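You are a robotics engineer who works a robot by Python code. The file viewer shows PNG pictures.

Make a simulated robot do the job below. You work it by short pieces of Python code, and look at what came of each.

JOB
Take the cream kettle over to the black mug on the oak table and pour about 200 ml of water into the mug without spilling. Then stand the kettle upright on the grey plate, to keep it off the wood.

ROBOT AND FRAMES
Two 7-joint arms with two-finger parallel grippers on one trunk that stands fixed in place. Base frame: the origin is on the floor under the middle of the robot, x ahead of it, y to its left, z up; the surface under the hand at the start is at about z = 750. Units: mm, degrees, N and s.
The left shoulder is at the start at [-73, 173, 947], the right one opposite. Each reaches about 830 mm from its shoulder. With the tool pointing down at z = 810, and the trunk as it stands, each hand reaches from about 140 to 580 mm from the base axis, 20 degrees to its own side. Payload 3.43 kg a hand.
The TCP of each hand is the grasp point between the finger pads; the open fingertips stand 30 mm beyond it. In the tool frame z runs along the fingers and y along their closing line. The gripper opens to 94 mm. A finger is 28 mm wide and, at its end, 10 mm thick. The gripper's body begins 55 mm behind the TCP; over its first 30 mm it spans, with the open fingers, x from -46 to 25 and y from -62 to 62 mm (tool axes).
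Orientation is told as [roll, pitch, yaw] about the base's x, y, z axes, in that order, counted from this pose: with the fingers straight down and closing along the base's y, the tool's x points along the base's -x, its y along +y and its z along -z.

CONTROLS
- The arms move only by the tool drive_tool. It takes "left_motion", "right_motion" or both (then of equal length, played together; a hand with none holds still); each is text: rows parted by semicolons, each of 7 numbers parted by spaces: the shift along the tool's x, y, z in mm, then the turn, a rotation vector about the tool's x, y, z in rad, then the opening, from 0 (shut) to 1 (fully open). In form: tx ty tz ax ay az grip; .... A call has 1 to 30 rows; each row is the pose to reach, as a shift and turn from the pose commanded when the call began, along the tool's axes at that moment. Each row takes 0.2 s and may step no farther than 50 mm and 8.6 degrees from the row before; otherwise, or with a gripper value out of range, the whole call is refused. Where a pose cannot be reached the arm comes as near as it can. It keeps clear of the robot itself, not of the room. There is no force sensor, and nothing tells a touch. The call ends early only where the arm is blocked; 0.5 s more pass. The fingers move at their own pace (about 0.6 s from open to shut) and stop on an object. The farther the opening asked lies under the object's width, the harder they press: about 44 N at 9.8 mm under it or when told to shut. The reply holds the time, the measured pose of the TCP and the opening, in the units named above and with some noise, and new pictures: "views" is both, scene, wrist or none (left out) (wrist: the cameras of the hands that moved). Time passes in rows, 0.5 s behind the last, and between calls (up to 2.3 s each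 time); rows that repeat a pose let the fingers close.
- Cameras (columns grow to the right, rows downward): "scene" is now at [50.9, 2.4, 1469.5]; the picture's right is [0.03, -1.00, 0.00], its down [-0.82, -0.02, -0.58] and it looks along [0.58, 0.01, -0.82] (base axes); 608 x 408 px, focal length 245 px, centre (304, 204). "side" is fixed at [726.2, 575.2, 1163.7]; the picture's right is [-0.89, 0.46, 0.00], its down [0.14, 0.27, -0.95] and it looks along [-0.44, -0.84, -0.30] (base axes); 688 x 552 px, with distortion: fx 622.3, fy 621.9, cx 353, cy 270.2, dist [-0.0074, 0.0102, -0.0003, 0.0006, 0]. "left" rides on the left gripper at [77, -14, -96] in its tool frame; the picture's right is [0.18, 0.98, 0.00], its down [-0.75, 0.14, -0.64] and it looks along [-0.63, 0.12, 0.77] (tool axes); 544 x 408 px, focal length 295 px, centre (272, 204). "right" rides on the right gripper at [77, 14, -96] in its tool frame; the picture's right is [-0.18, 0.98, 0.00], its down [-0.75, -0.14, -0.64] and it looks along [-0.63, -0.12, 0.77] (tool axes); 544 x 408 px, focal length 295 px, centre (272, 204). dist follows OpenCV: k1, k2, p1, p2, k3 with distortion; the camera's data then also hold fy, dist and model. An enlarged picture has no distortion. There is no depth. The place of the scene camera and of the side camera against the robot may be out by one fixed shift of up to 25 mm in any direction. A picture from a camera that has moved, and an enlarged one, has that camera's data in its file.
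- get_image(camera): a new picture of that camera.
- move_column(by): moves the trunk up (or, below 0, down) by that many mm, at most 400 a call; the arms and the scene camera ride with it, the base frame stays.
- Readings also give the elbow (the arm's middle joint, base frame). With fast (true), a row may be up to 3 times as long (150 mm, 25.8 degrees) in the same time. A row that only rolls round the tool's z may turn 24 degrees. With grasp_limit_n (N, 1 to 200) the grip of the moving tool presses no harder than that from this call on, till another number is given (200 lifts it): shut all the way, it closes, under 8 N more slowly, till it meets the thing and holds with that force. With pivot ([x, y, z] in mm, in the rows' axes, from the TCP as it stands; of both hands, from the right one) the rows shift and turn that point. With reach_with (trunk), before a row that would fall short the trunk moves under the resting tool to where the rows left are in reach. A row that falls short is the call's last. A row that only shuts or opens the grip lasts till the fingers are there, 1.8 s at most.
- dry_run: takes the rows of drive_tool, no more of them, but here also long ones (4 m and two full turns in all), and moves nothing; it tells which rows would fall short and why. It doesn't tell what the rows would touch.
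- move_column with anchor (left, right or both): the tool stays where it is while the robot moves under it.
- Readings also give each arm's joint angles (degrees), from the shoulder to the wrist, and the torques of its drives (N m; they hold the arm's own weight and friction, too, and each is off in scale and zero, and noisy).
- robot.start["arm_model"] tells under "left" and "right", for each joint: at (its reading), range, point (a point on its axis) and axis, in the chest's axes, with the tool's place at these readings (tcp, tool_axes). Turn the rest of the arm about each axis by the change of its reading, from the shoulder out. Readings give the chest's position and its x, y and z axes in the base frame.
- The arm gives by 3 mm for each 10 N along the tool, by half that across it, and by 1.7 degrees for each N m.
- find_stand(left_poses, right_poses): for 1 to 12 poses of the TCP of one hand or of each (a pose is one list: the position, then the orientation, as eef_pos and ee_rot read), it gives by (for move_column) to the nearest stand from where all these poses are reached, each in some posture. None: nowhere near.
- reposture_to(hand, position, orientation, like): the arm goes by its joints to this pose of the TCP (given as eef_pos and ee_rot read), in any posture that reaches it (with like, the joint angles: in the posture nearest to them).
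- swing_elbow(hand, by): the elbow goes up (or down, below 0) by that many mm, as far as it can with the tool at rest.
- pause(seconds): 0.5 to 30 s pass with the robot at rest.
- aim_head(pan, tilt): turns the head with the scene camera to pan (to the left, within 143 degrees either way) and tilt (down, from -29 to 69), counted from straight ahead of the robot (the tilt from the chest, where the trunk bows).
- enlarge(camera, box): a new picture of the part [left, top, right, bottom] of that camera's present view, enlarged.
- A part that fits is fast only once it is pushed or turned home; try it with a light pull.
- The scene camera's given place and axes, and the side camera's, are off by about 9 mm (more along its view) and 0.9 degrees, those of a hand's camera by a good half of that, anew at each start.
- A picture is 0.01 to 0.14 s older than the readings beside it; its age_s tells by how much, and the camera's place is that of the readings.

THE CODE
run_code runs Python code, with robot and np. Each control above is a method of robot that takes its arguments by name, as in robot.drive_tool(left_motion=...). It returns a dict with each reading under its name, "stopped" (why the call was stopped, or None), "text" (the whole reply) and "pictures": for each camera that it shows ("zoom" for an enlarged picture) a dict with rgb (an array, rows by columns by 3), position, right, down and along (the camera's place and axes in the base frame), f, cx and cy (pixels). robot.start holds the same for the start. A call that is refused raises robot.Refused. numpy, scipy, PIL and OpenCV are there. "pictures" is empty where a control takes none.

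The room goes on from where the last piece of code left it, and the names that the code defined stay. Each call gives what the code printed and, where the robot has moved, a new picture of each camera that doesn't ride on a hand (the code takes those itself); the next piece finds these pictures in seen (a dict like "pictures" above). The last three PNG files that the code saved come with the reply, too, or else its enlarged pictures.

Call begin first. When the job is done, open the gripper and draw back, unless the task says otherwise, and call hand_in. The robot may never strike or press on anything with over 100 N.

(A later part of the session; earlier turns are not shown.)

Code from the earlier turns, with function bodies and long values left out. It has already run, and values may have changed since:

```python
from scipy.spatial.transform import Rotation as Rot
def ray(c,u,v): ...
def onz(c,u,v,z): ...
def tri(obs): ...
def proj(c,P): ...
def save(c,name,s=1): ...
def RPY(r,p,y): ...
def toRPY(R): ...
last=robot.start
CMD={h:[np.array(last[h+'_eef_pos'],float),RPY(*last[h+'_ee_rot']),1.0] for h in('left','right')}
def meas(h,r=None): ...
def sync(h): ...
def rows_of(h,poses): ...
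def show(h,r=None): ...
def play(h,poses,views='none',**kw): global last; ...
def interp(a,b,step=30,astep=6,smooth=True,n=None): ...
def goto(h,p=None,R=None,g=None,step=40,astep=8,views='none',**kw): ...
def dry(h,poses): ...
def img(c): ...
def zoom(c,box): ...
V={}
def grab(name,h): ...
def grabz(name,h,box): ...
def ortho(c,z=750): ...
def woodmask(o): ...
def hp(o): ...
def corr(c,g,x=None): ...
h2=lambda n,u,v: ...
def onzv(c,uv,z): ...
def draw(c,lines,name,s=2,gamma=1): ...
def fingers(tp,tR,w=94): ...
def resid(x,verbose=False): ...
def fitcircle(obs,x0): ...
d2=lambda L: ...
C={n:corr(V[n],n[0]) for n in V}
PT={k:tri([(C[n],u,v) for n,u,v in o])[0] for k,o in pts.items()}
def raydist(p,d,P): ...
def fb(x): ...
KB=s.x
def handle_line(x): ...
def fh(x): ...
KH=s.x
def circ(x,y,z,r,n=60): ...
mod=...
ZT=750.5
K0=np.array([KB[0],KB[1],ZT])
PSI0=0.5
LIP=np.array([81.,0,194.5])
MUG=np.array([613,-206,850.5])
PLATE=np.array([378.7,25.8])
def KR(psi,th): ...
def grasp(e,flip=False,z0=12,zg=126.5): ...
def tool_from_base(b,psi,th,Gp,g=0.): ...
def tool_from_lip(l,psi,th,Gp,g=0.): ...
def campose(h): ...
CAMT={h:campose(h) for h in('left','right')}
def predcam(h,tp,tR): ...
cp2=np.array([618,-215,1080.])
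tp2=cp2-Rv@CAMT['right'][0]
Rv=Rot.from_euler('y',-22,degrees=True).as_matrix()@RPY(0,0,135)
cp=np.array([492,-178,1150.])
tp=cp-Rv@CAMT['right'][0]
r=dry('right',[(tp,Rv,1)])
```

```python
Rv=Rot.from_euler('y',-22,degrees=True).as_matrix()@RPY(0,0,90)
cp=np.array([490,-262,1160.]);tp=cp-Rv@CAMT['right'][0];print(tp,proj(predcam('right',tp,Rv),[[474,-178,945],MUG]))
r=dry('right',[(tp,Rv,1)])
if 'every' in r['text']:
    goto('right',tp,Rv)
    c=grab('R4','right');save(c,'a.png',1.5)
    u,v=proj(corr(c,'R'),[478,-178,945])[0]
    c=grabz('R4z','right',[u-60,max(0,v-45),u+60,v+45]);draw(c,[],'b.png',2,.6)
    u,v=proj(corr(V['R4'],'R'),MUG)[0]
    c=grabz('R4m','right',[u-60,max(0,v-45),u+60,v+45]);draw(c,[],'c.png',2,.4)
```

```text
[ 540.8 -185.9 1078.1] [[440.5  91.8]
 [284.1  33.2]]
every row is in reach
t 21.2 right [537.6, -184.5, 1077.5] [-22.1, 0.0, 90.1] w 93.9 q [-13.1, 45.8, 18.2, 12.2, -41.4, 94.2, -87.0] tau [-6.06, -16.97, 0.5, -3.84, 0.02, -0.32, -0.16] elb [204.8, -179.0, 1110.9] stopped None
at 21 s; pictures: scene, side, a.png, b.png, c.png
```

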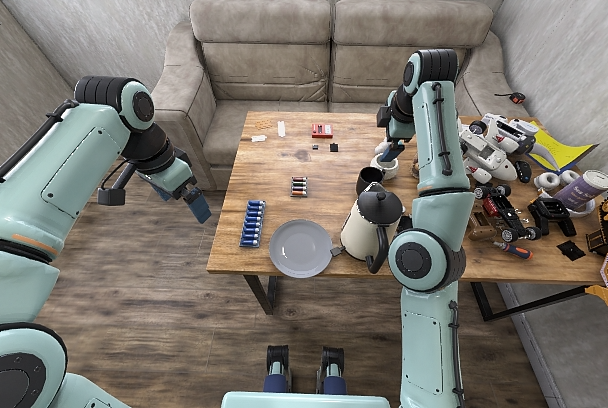

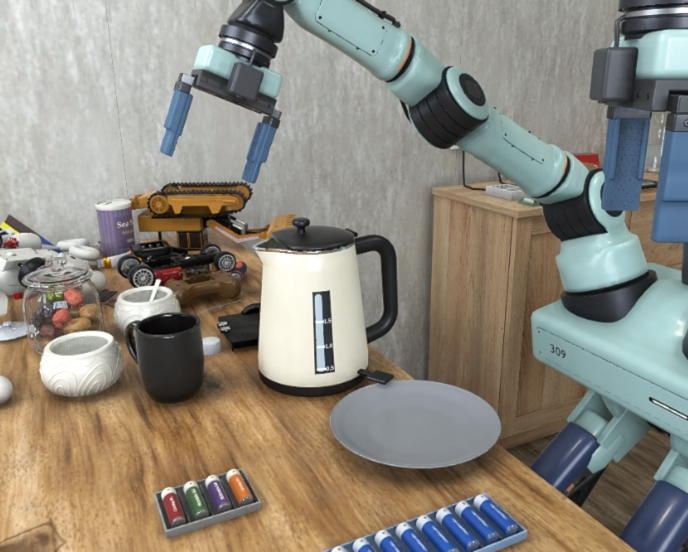

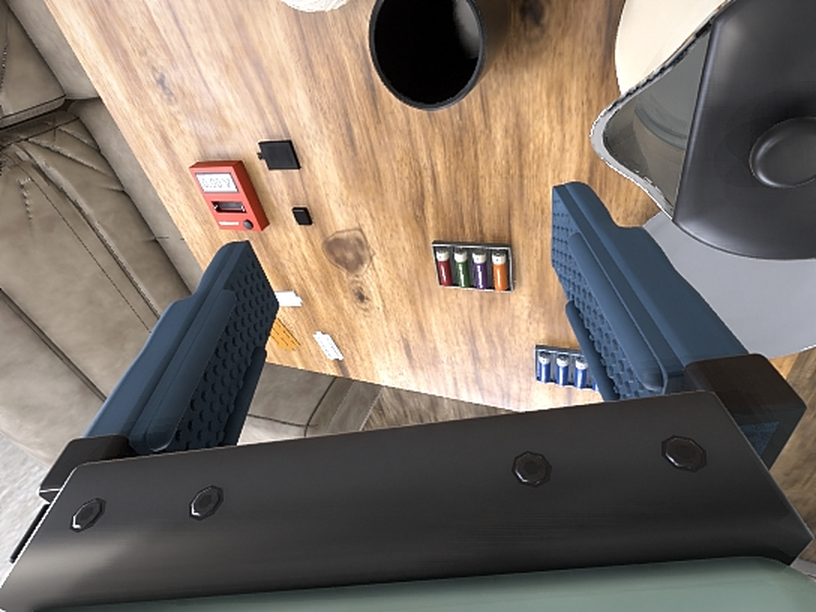

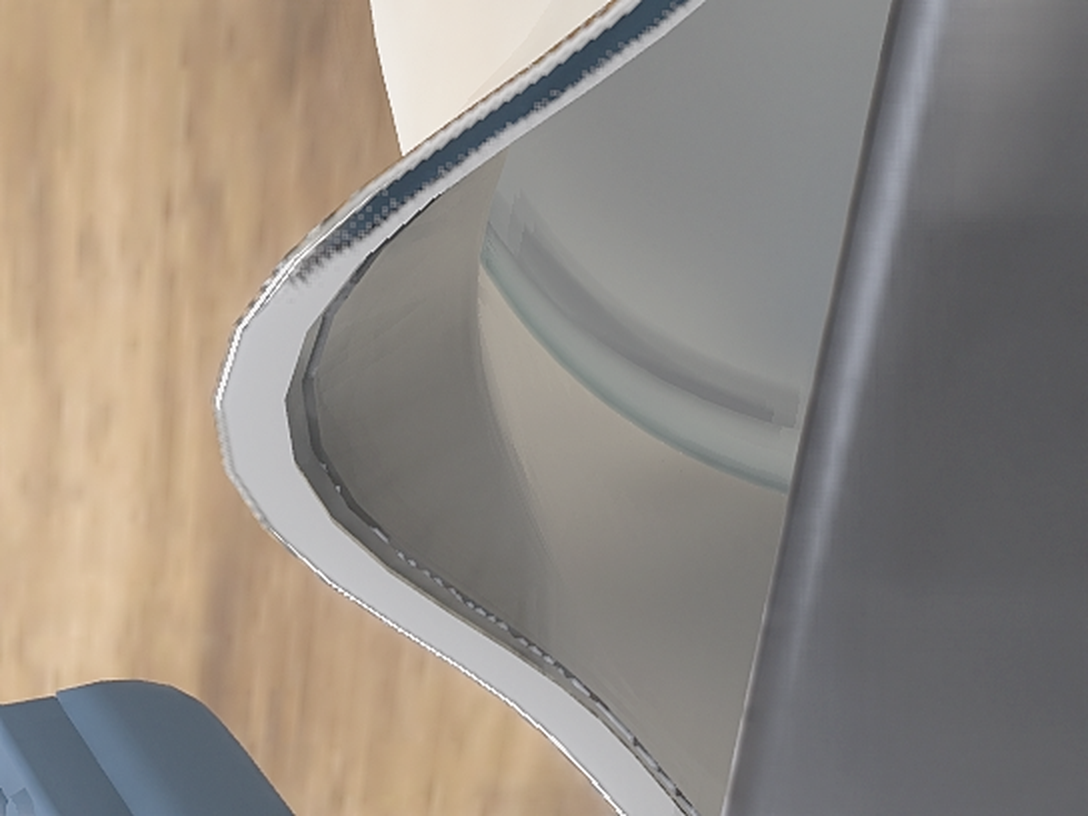

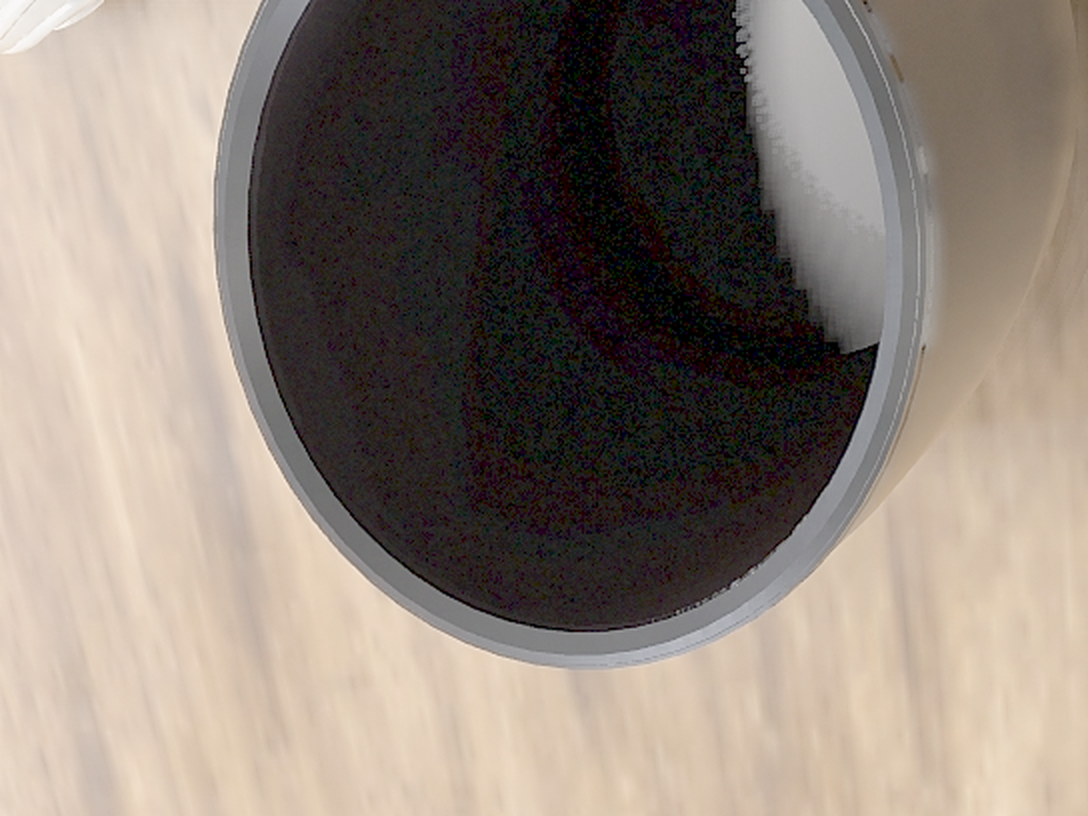

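```python
for n in V: C[n]=corr(V[n],n[0])
rout=lambda z:KB[2]+(KB[3]-KB[2])*(z-780)/160
for w in(2,4):
  zz=[]
  for u,v in d2([(482,262),(540,345),(600,400),(680,450),(785,492)]):
    p,d=ray(C['R4z'],u,v);t=np.linspace(230,460,2000);P=p+d*t[:,None]
    e=np.linalg.norm(P[:,:2]-KB[:2],axis=1)-(rout(P[:,2])-w);i=np.where((e[:-1]<0)&(e[1:]>=0))[0][-1];zz.append(P[i,2])
  print(w,np.array(zz))
print('lip R4z',onz(C['R4z'],216/2,405/2,945),onz(C['R4z'],287/2,405/2,945),'R3z',onz(C['R3z'],335/2,165/2,945),onz(C['R3z'],388/2,203/2,945))
mug_in=fitcircle([('R2z',d2([(126,538),(200,488),(260,503),(309,565),(240,609),(170,592),(150,499)])),
  ('L2z',d2([(676,570),(770,506),(720,517),(863,560),(765,623),(700,605),(830,519)])),
  ('R4m',d2([(248,210),(590,631),(884,240),(340,520),(800,525),(300,15)])),
  ('Dm',[(236,198),(340,152),(437,175),(330,220),(280,218),(400,203),(280,165)])],[600,-210,850,35])
# mug outer profile from side outline
c=C['Dm']
for u,v in [(224,215),(228,260),(233,310),(243,360),(256,400),(275,435),(449,185),(456,240),(460,300),(460,360),(455,392),(440,425)]:
    p,d=ray(c,u,v);t=((mug_in[:2]-p[:2])@d[:2])/(d[:2]@d[:2]);P=p+d*t;print('z %.1f r %.1f'%(P[2],np.linalg.norm(P[:2]-mug_in[:2])))
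for z in(755,758,762): print(z,[round(float(np.linalg.norm(onz(C['R4m'],u/2,v/2,z)[:2]-mug_in[:2])),1) for u,v in[(840,353),(878,345),(610,120),(660,250),(555,150),(620,320),(760,385)]])
gx,gy,gz=np.meshgrid(np.arange(-80,81,2.),np.arange(-80,81,2.),np.arange(11.5,194,2.),indexing='ij')
ins=np.hypot(gx,gy)<rout(np.maximum(gz+ZT,775))-3.5;gx,gz=gx[ins],gz[ins]
def Vk(th,lx=78): 
    a=np.radians(th);return np.clip(((194.5-gz)*np.cos(a)-(lx-gx)*np.sin(a))/2+.5,0,1).sum()*8/1000
print([(t,int(Vk(t))) for t in range(50,92,2)])
print([(z,int((gz<z-ZT).sum()*.008)) for z in range(781,830,4)])
```

```text
2 [760.1 776.2 781.9 785.4 788.5]
4 [781.8 791.5 793.8 795.  796.3]
lip R4z [ 500.5 -179.8  945. ] [ 495.5 -179.5  945. ] R3z [ 500.7 -180.8  945. ] [ 496.1 -181.2  945. ]
[ 613.  -206.2  850.7   36.1] rms 1.3235149653273408
z 844.8 r 41.6
z 826.5 r 42.1
z 805.8 r 42.5
z 784.4 r 41.1
z 766.6 r 38.1
z 750.2 r 32.8
z 845.8 r 41.1
z 822.6 r 42.0
z 797.0 r 41.5
z 771.1 r 39.5
z 757.3 r 36.5
z 743.4 r 29.6
755 [28.9, 29.6, 26.2, 24.9, 34.5, 35.3, 32.7]
758 [28.4, 29.3, 25.1, 23.7, 33.4, 34.1, 31.8]
762 [27.8, 28.9, 23.7, 22.1, 31.8, 32.4, 30.7]
[(50, 1403), (52, 1295), (54, 1185), (56, 1076), (58, 970), (60, 868), (62, 770), (64, 677), (66, 588), (68, 504), (70, 425), (72, 352), (74, 284), (76, 222), (78, 166), (80, 116), (82, 74), (84, 40), (86, 15), (88, 2), (90, 0)]
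[(781, 354), (785, 424), (789, 492), (793, 560), (797, 627), (801, 694), (805, 759), (809, 824), (813, 888), (817, 952), (821, 1014), (825, 1076), (829, 1137)]
at 21 s; pictures: none, as the robot has not moved
```

```python
LIP=np.array([79.5,0,194.5]);PSI0=0.0
Gp=grasp(45,z0=10,zg=125)
t0=tool_from_base(K0+[0,-1,0],PSI0,0,Gp,1);print(t0[0],toRPY(t0[1]))
goto('right',[330,-290,1080],RPY(0,-30,90),g=0.55)
goto('right',t0[0]-75*t0[1][:,2],t0[1])
c=corr(grab('R5','right'),'R')
draw(c,[(handle_line(KH)[::10],'red')]+fingers(t0[0],t0[1],52),'a.png',2,.7)
cs=corr(zoom('side',[310,150,470,350]),'D');draw(cs,[(handle_line(KH)[::10],'lime')]+fingers(*meas('right'),last['right_width']),'b.png',1.5,.7)
```

```text
[ 296.  -186.4  882.6] [  0. -45.  90.]
t 23.6 right [330.0, -290.8, 1080.7] [0.0, -29.9, 90.1] w 51.4 q [34.8, 7.7, 26.6, 67.5, 7.9, 98.4, -101.3] tau [-3.16, -12.95, 1.65, -5.81, 0.53, 0.4, -0.05] elb [45.8, -311.3, 1214.7] stopped None
t 25.6 right [296.3, -240.0, 936.1] [0.0, -45.1, 90.0] w 51.4 q [41.4, 7.0, 22.2, 101.8, 24.6, 74.9, -122.1] tau [-2.41, -11.49, 1.95, -4.98, 0.56, 0.67, -0.06] elb [36.1, -315.3, 1216.8] stopped None
at 26 s; pictures: scene, side, a.png, b.png
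```

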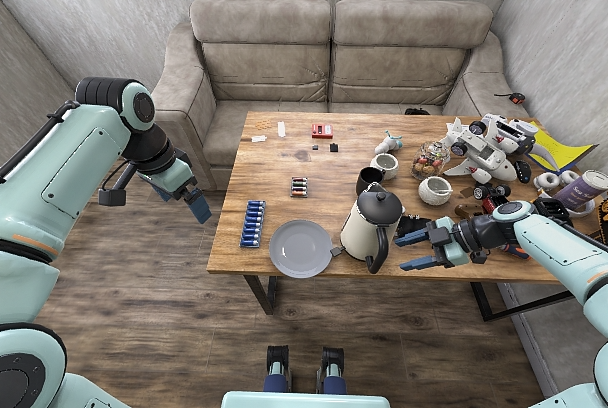

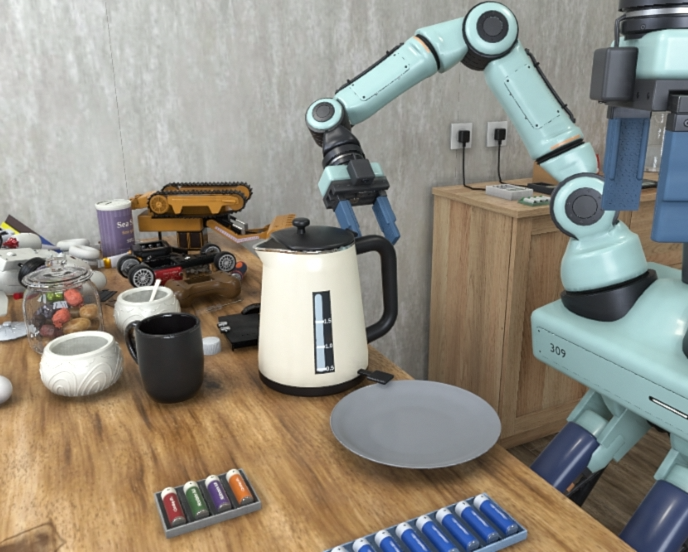

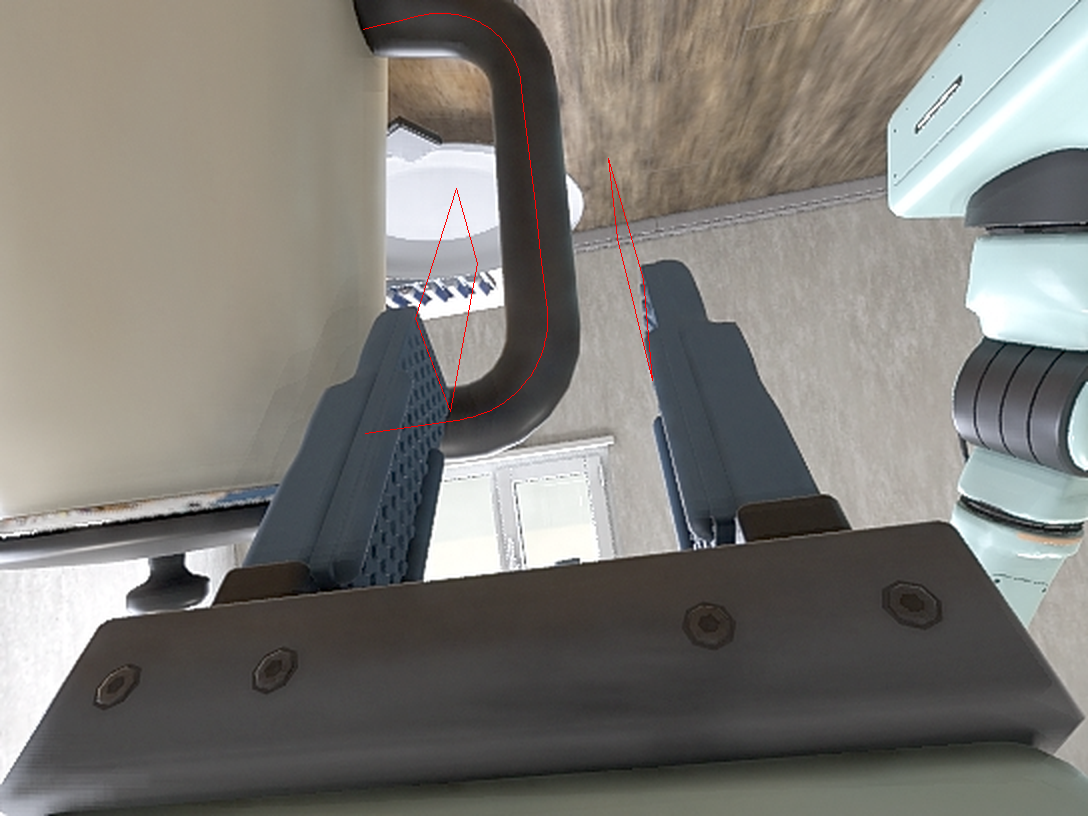

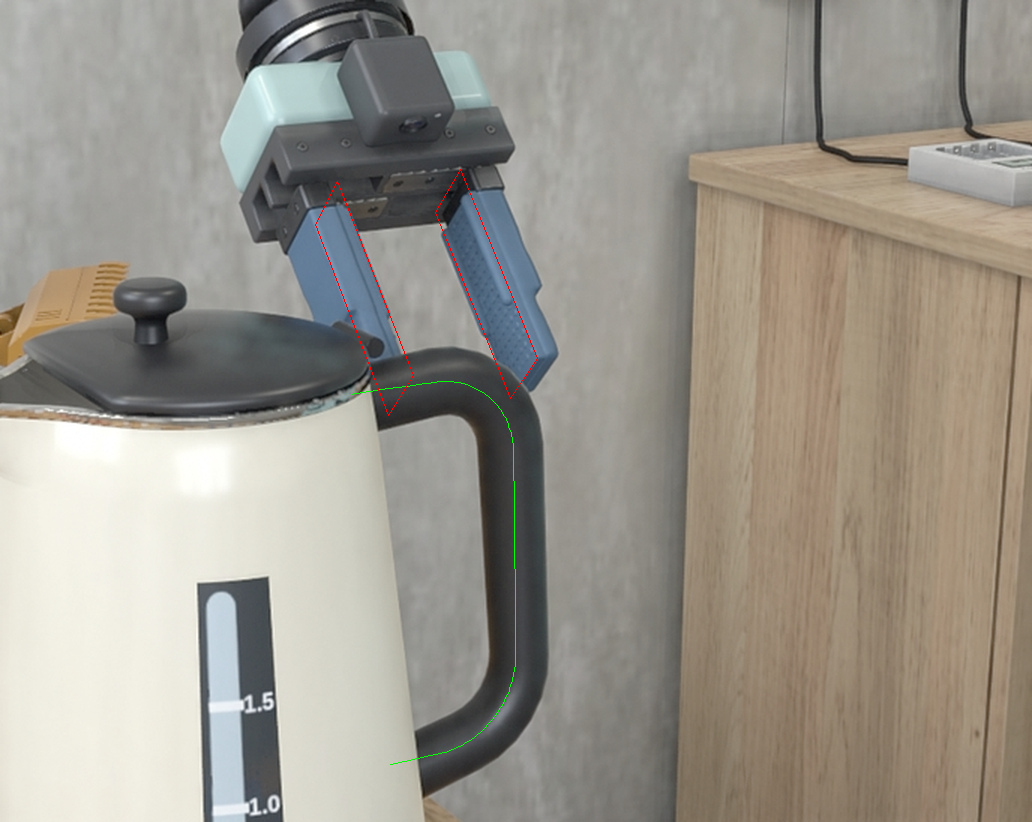

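```python
t0=(t0[0]+[1,0,0],t0[1],0.55)
goto('right',t0[0],t0[1],step=15)
c=corr(grab('R6','right'),'R')
draw(c,[(handle_line(KH)[::10],'red')],'a.png',2,.7)
cs=corr(zoom('side',[310,190,470,350]),'D');draw(cs,[(handle_line(KH)[::10],'lime')],'b.png',1.5,.7)
```

```text
t 27.8 right [297.0, -186.8, 883.3] [0.0, -45.1, 90.1] w 51.4 q [37.4, 10.9, 24.2, 110.6, 25.2, 60.9, -122.0] tau [-2.14, -12.24, 2.02, -3.99, 0.73, 0.62, -0.08] elb [55.3, -323.1, 1205.7] stopped None
at 28 s; pictures: scene, side, a.png, b.png
```

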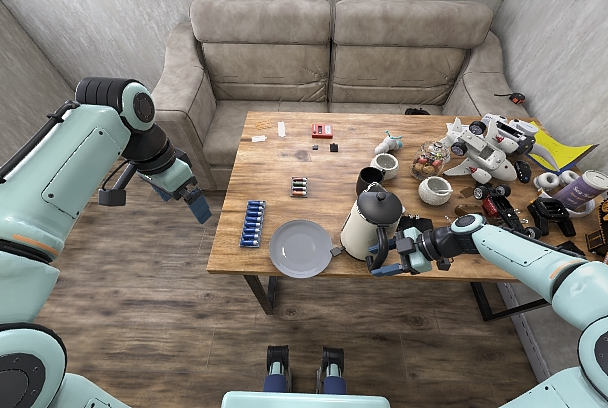

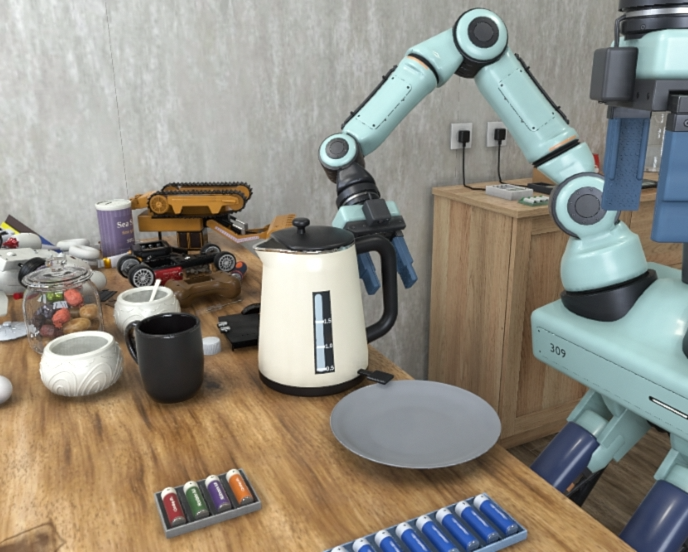

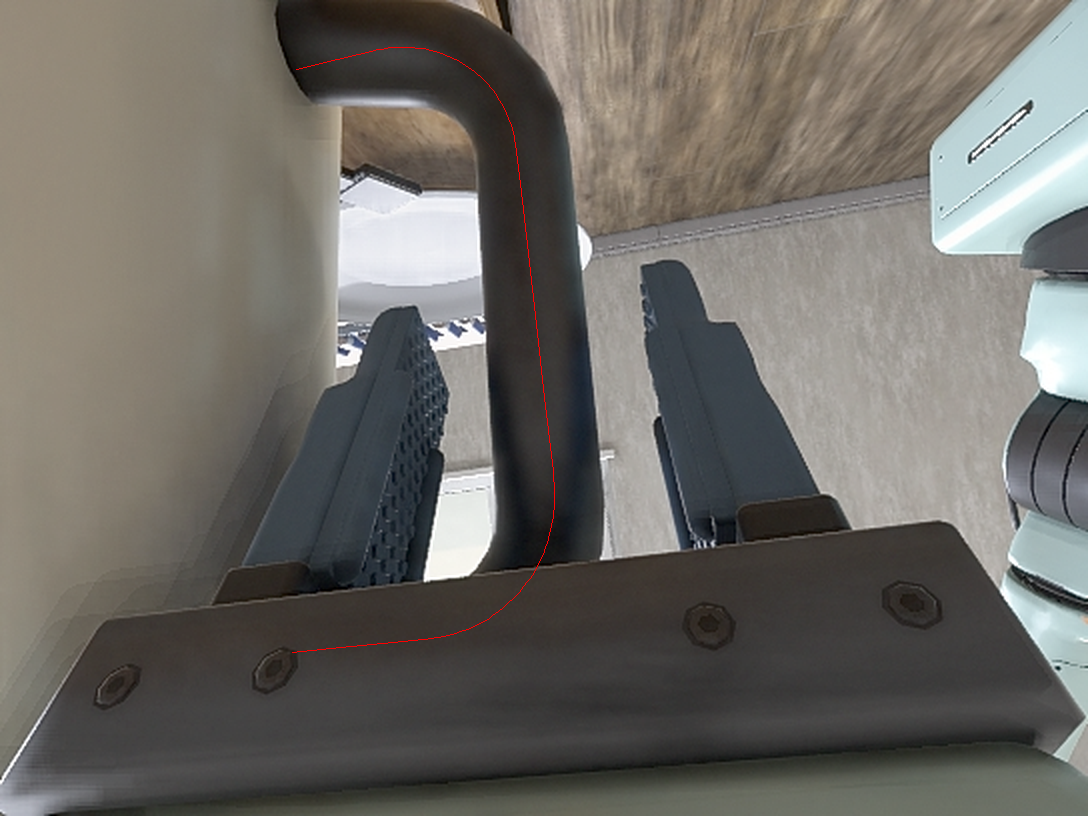

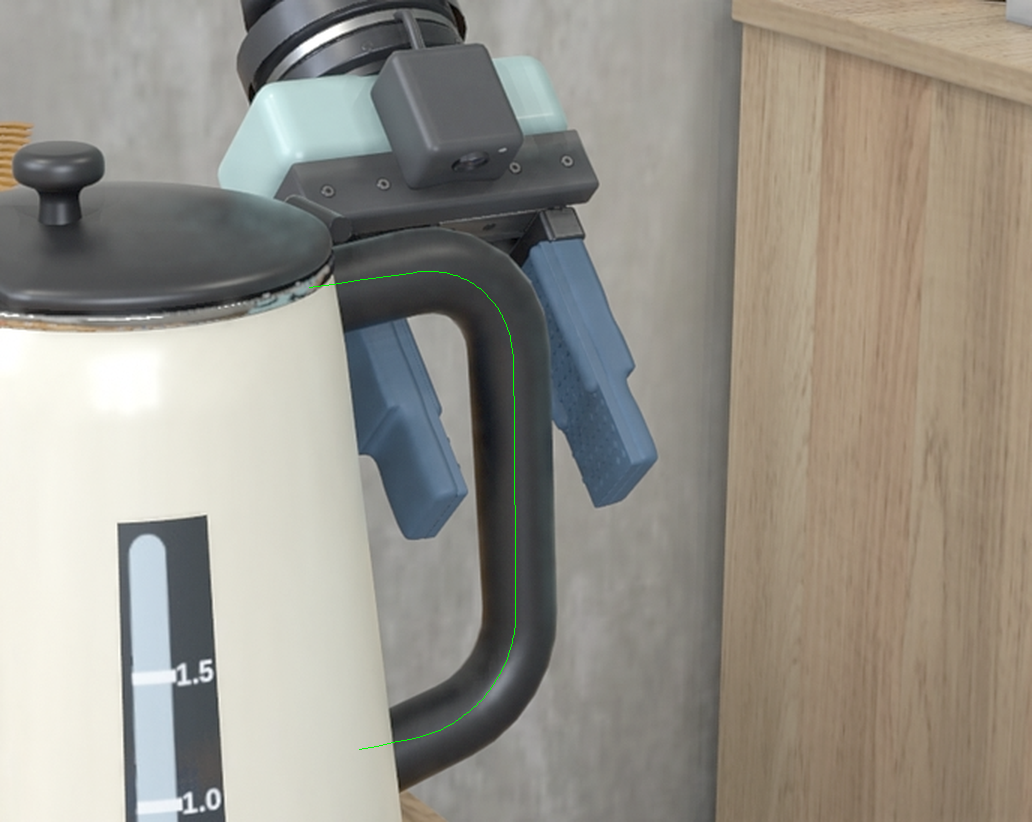

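```python
p,R,_=CMD['right']
play('right',[(p,R,g) for g in(.42,.32,.25,.2,.12,0,0,0)]);show('right')
TG=meas('right')
c=corr(grab('R7','right'),'R');draw(c,[(handle_line(KH)[::10],'red')],'a.png',2,.7)
cs=corr(zoom('side',[220,190,440,410]),'D');draw(cs,mod,'b.png',1.5,.7)
```

```text
t 29.8 right [297.7, -187.9, 884.2] [0.1, -45.1, 90.0] w 27.1 q [37.3, 11.0, 24.2, 110.5, 25.1, 61.0, -121.8] tau [-2.64, -11.45, 2.1, -4.31, 0.64, 0.65, -0.04] elb [54.3, -324.3, 1205.8] stopped None
at 30 s; pictures: scene, side, a.png, b.png
```

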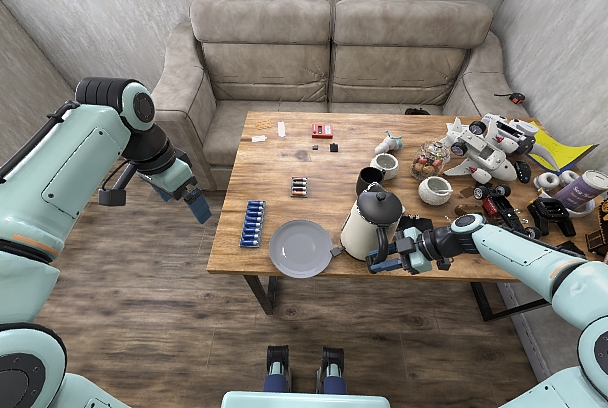

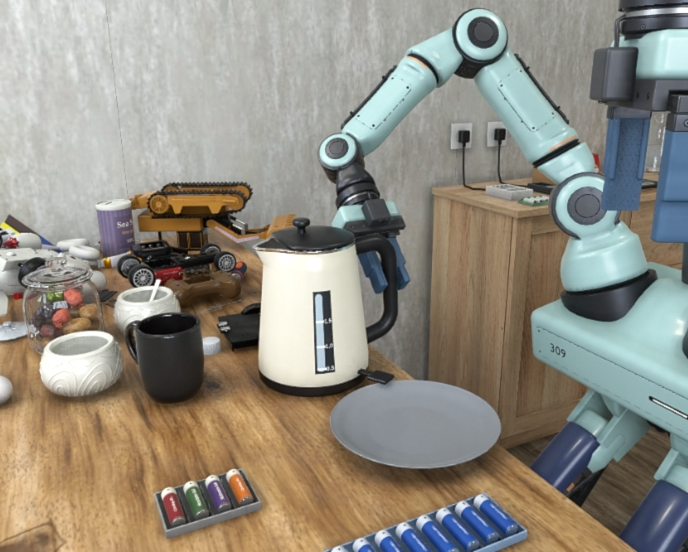

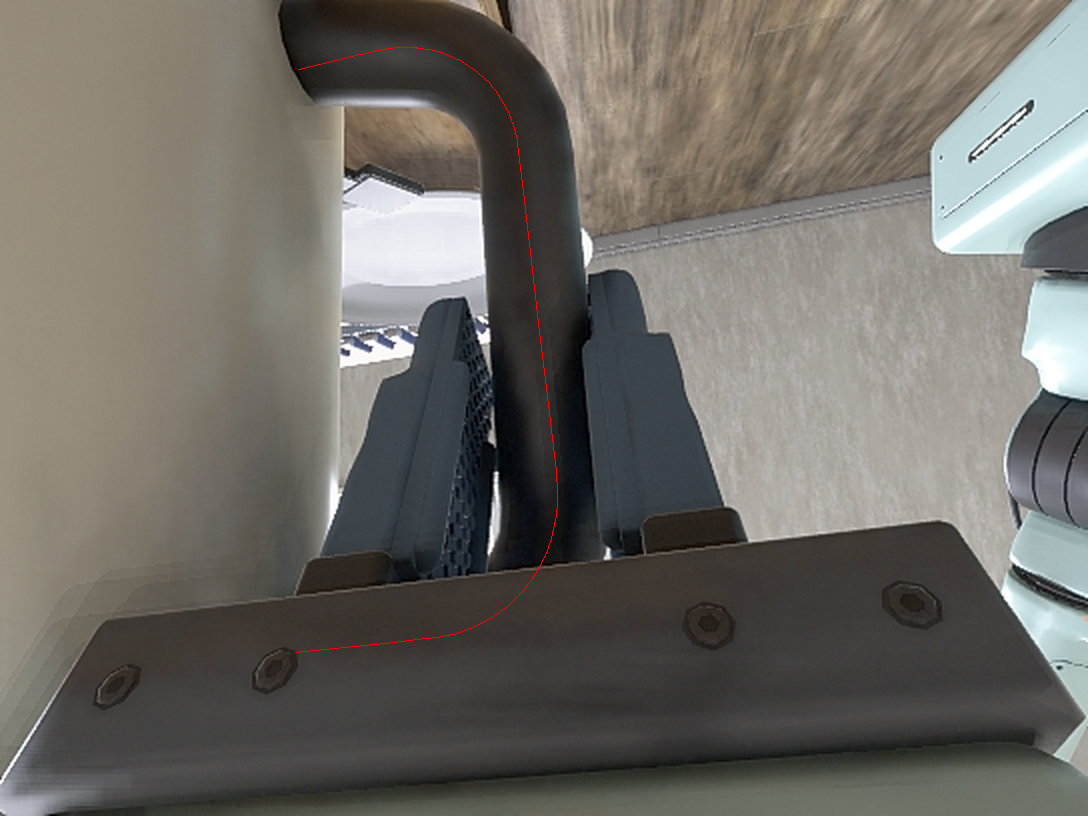

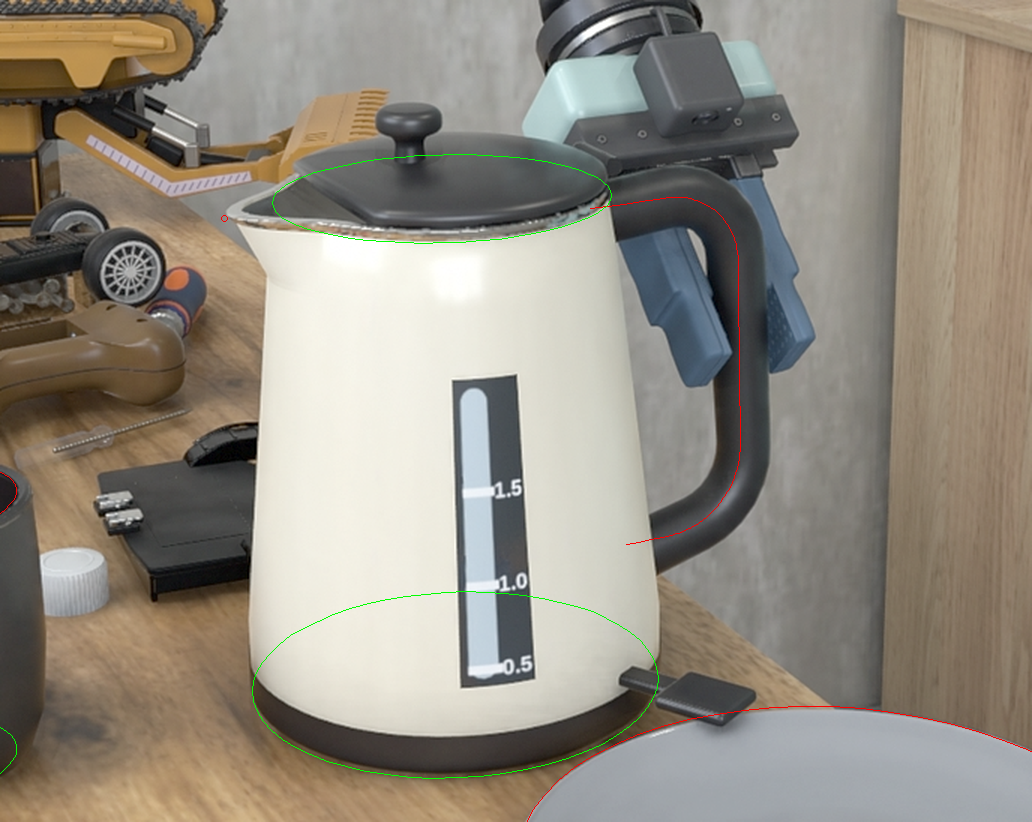

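```python
p,R,_=CMD['right']
play('right',[(p,R,g) for g in(.25,.35,.45,.5,.5)])
Gp=grasp(40,z0=-12,zg=125)
t0=tool_from_base(K0+[0.8,0,0],0,0,Gp,.5);print(t0[0])
goto('right',t0[0],t0[1],step=6)
c=corr(grab('R8','right'),'R');draw(c,[(handle_line(KH)[::10],'red')],'a.png',2,.7)
cs=corr(zoom('side',[310,190,470,350]),'D');draw(cs,[(handle_line(KH)[::10],'lime')],'b.png',1.5,.7)
cs=corr(zoom('scene',[345,205,445,285]),'S');draw(cs,[(handle_line(KH)[::10],'lime')],'c.png',1.5,.7)
```

```text
[ 296.8 -169.1  867.8]
t 32.9 right [298.6, -169.2, 867.4] [-0.1, -50.1, 90.2] w 46.6 q [38.0, 14.5, 25.1, 112.4, 29.6, 58.8, -126.3] tau [-2.67, -11.93, 3.17, -3.44, 0.68, 0.8, -0.06] elb [68.0, -329.7, 1193.4] stopped None
at 33 s; pictures: scene, side, a.png, b.png, c.png
```

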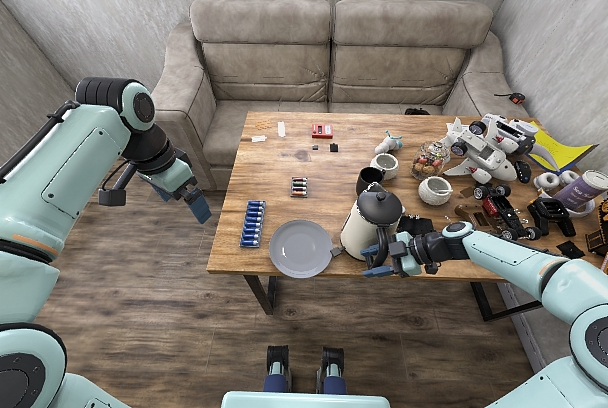

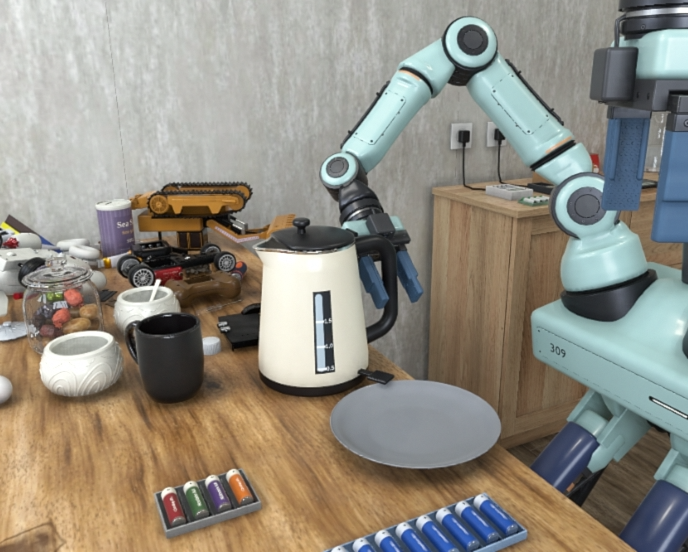

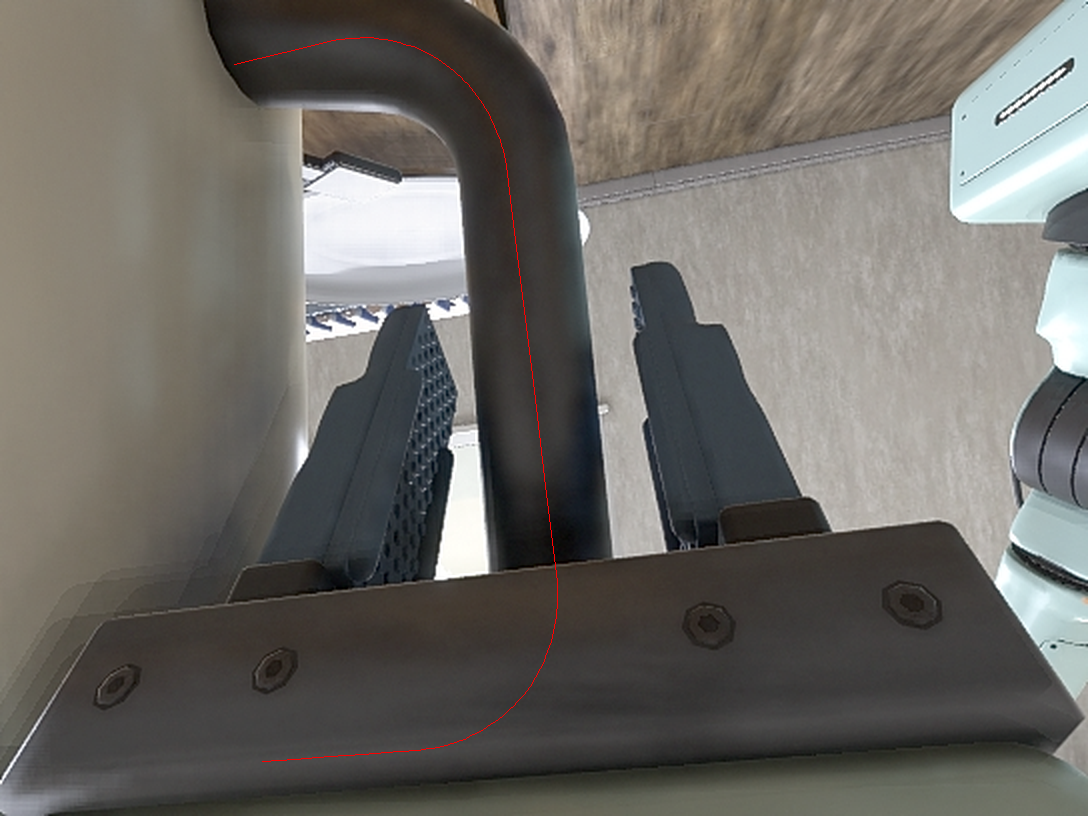

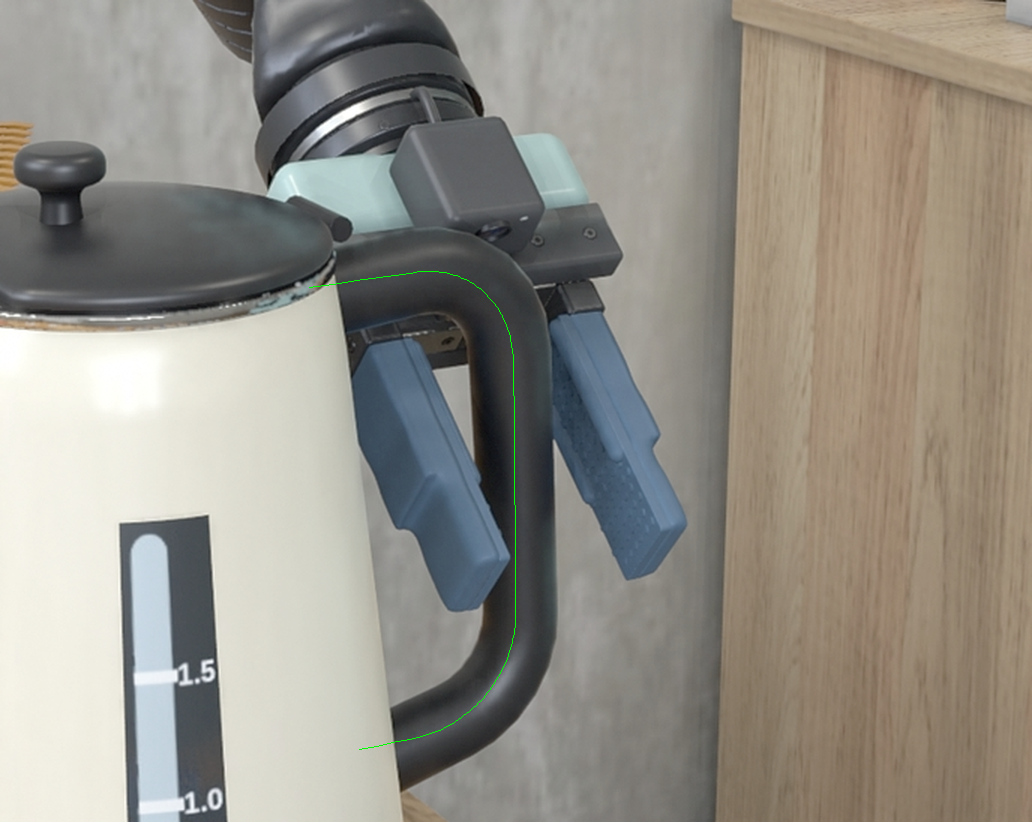

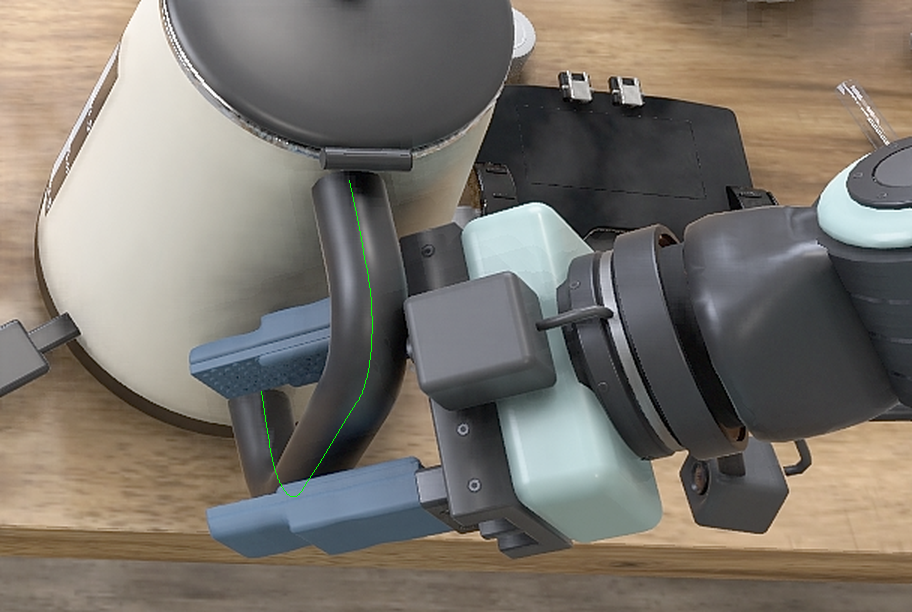

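```python
p,R,_=CMD['right']
play('right',[(p,R,g) for g in(.4,.32,.27,.2,.12,0,0,0)]);show('right')
TG=meas('right');tauG=np.array(last['right_joint torques'])
RG=grab('R9','right')
KG=K0+[-0.5,0,0]
Gp=(p-KG,R)
t1=tool_from_base(KG+[0,0,22],0,-2.5,Gp,0)
goto('right',t1[0],t1[1],step=4)
def kmodel(b,R):
    L=[((handle_line(KH)[::10]-K0)@R.T+b,'red'),(np.array(circ(0,0,0,77))@R.T+b,'lime'),(np.array(circ(0,0,192.5,61))@R.T+b,'lime'),([R@LIP+b],'red')]
    L.append(((np.array([PT[k] for k in('g_tl','g_tr','g_br','g_bl','g_tl')])-K0)@R.T+b,'cyan'));L.append(([R@(PT['knob']-K0)+b],'cyan'))
    return L
def kpose():
    p,R=meas('right');Rk=R@Gp[1].T;return p-Rk@Gp[0],Rk
b,Rk=kpose();print(b,Rot.from_matrix(Rk).as_euler('ZYX',degrees=True))
c=corr(grab('R10','right'),'R');draw(c,kmodel(b,Rk)[:1],'a.png',2,.7)
cs=corr(zoom('side',[220,190,440,410]),'D');draw(cs,kmodel(b,Rk),'b.png',1.5,.7)
```

```text
t 35.4 right [296.7, -169.6, 867.9] [2.1, -50.1, 88.5] w 28.2 q [37.6, 14.8, 24.8, 111.8, 28.9, 59.7, -124.6] tau [-3.63, -12.96, 2.77, -5.13, 0.47, 0.19, -0.58] elb [70.0, -330.1, 1192.1] stopped None
t 38.2 right [292.2, -169.2, 885.5] [-3.3, -50.0, 92.4] w 28.7 q [39.0, 10.7, 25.6, 114.3, 31.9, 59.5, -128.4] tau [-5.37, -16.82, 6.06, -7.78, 2.17, 1.1, -1.34] elb [52.6, -323.8, 1208.5] stopped None
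[ 420.4 -178.6  772.9] [-0.1 -2.1  0. ]
at 38 s; pictures: scene, side, a.png, b.png
```

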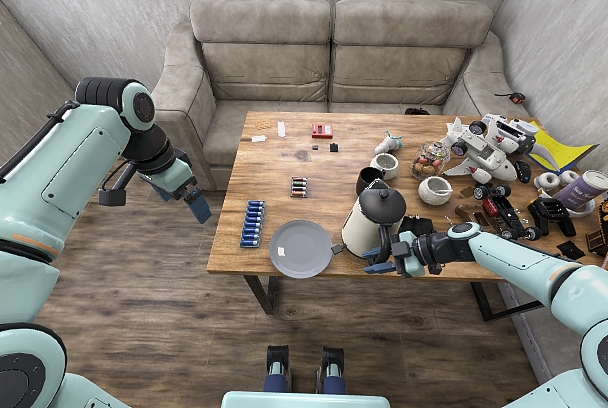

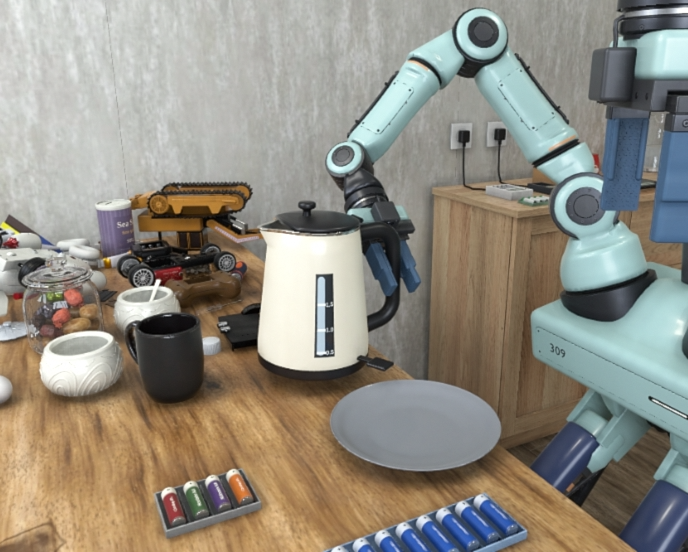

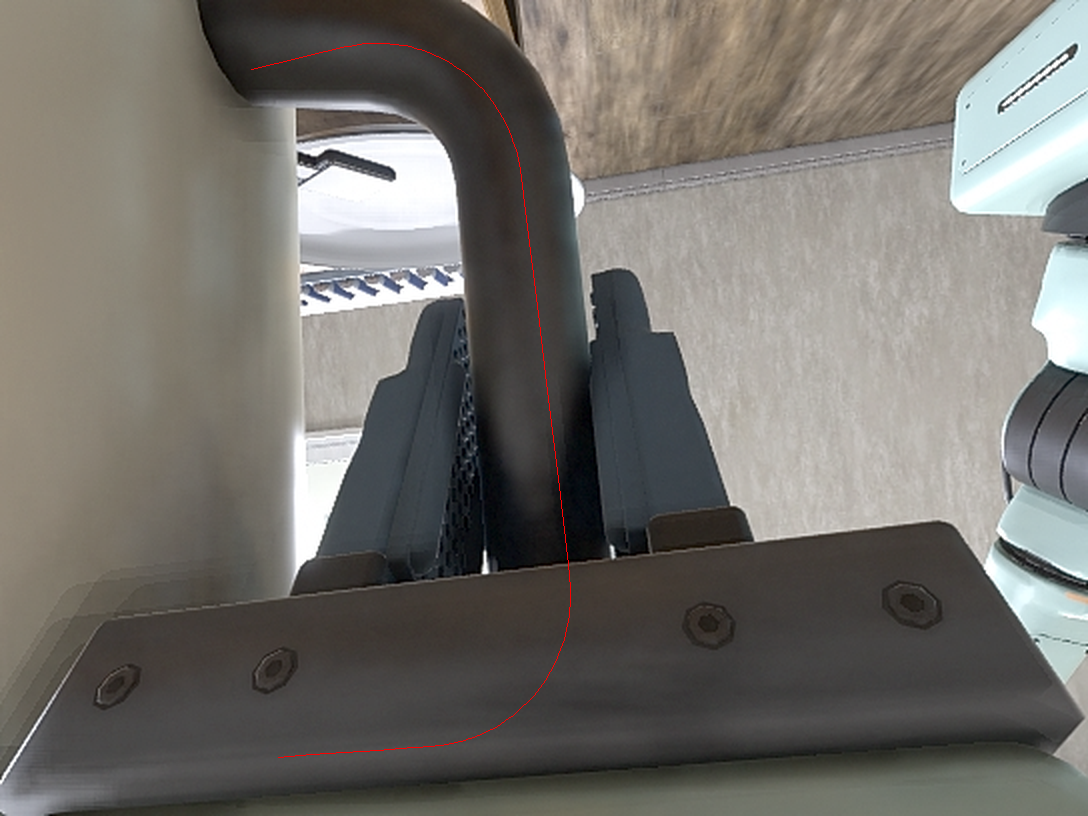

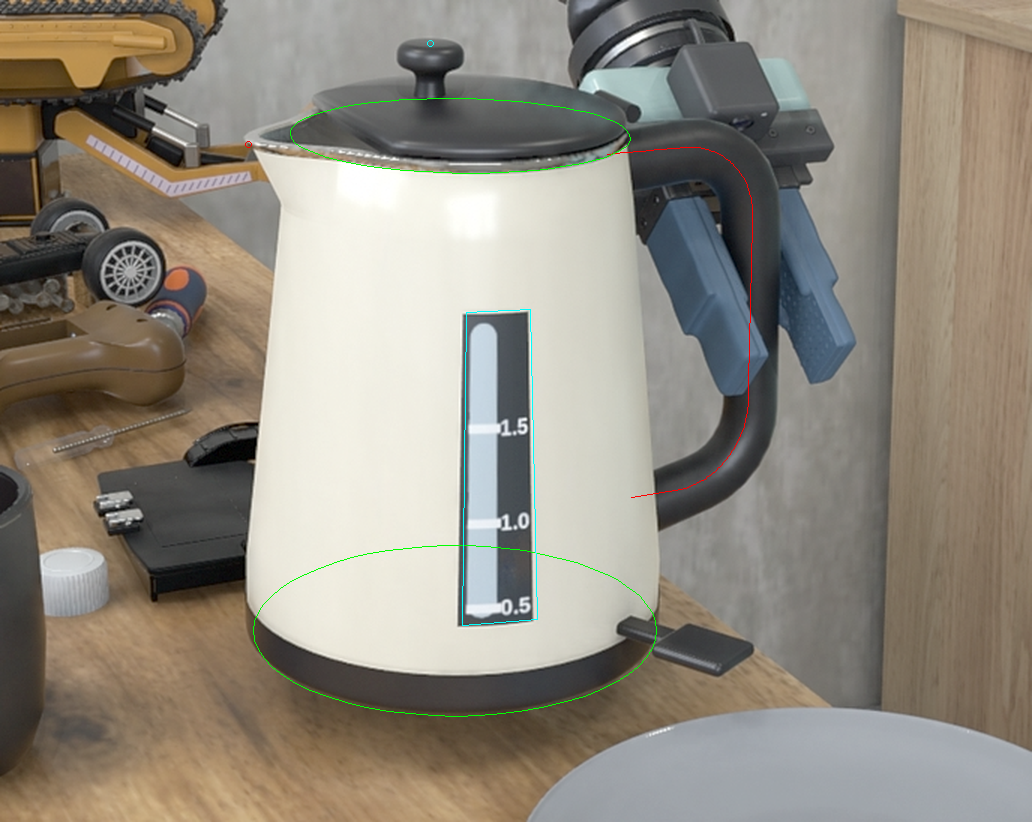

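```python
Gp=(Gp[0]+[-1.2,0,0],Gp[1])
def kpath(a,b,n,mode='lip'):
    out=[];a=np.array(a,float);b=np.array(b,float)
    for i in range(1,n+1):
        s=.5-.5*np.cos(np.pi*i/n);x=a+(b-a)*s
        out.append((tool_from_lip if mode=='lip' else tool_from_base)(x[:3],x[3],x[4],Gp))
    return out
def kshow():
    b,Rk=kpose();e=Rot.from_matrix(Rk).as_euler('ZYX',degrees=True)
    print('base',b,'lip',b+Rk@LIP,'yaw,tilt,roll',np.round(e,2).tolist(),'w',last['right_width'],'t',last['time_s']);return b,Rk
PSI=-78
def lipst(d,z,th,psi=None):
    psi=PSI if psi is None else psi
    f=KR(psi,0)[:,0];return np.r_[MUG[:2]-f[:2]*d,z,psi,th]
A=np.r_[KG+[0,0,22],0,-2.5];B=np.r_[KG+[0,0,115],0,-1]
Cc=lipst(75,1060,0);Cb=np.r_[Cc[:3]-KR(PSI,0)@LIP,PSI,0];print(Cb)
seq=kpath(A,B,12,'base')+kpath(B,Cb,26,'base')
r=dry('right',seq[5::4]+[seq[-1]]+[tool_from_lip(x[:3],x[3],x[4],Gp) for x in(lipst(35,965,30),lipst(14,905,50),lipst(12,870,64),lipst(12,868,78))])
if 'every' in r['text']:
    play('right',seq);show('right');kshow()
    ZM0=corr(zoom('scene',[345,155,405,200]),'S');draw(ZM0,[(circ(*mug_in),'red')],'a.png',1.5,.5)
```

```text
[580.9 -54.9 865.5 -78.    0. ]
every row is in reach
t 47.6 right [565.0, 70.8, 982.9] [0.3, -50.4, 11.9] w 28.8 q [-49.5, 43.6, -31.4, 68.3, -24.8, 24.1, 29.7] tau [-10.09, -22.3, -1.7, -12.63, -2.24, -1.99, -1.37] elb [141.5, -81.5, 1170.8] stopped None
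base [583.  -53.  865.1] lip [ 598.6 -131.6 1059.4] yaw,tilt,roll [-77.87, 0.19, 0.4] w 28.8 t 47.6
at 48 s; pictures: scene, side, a.png
```

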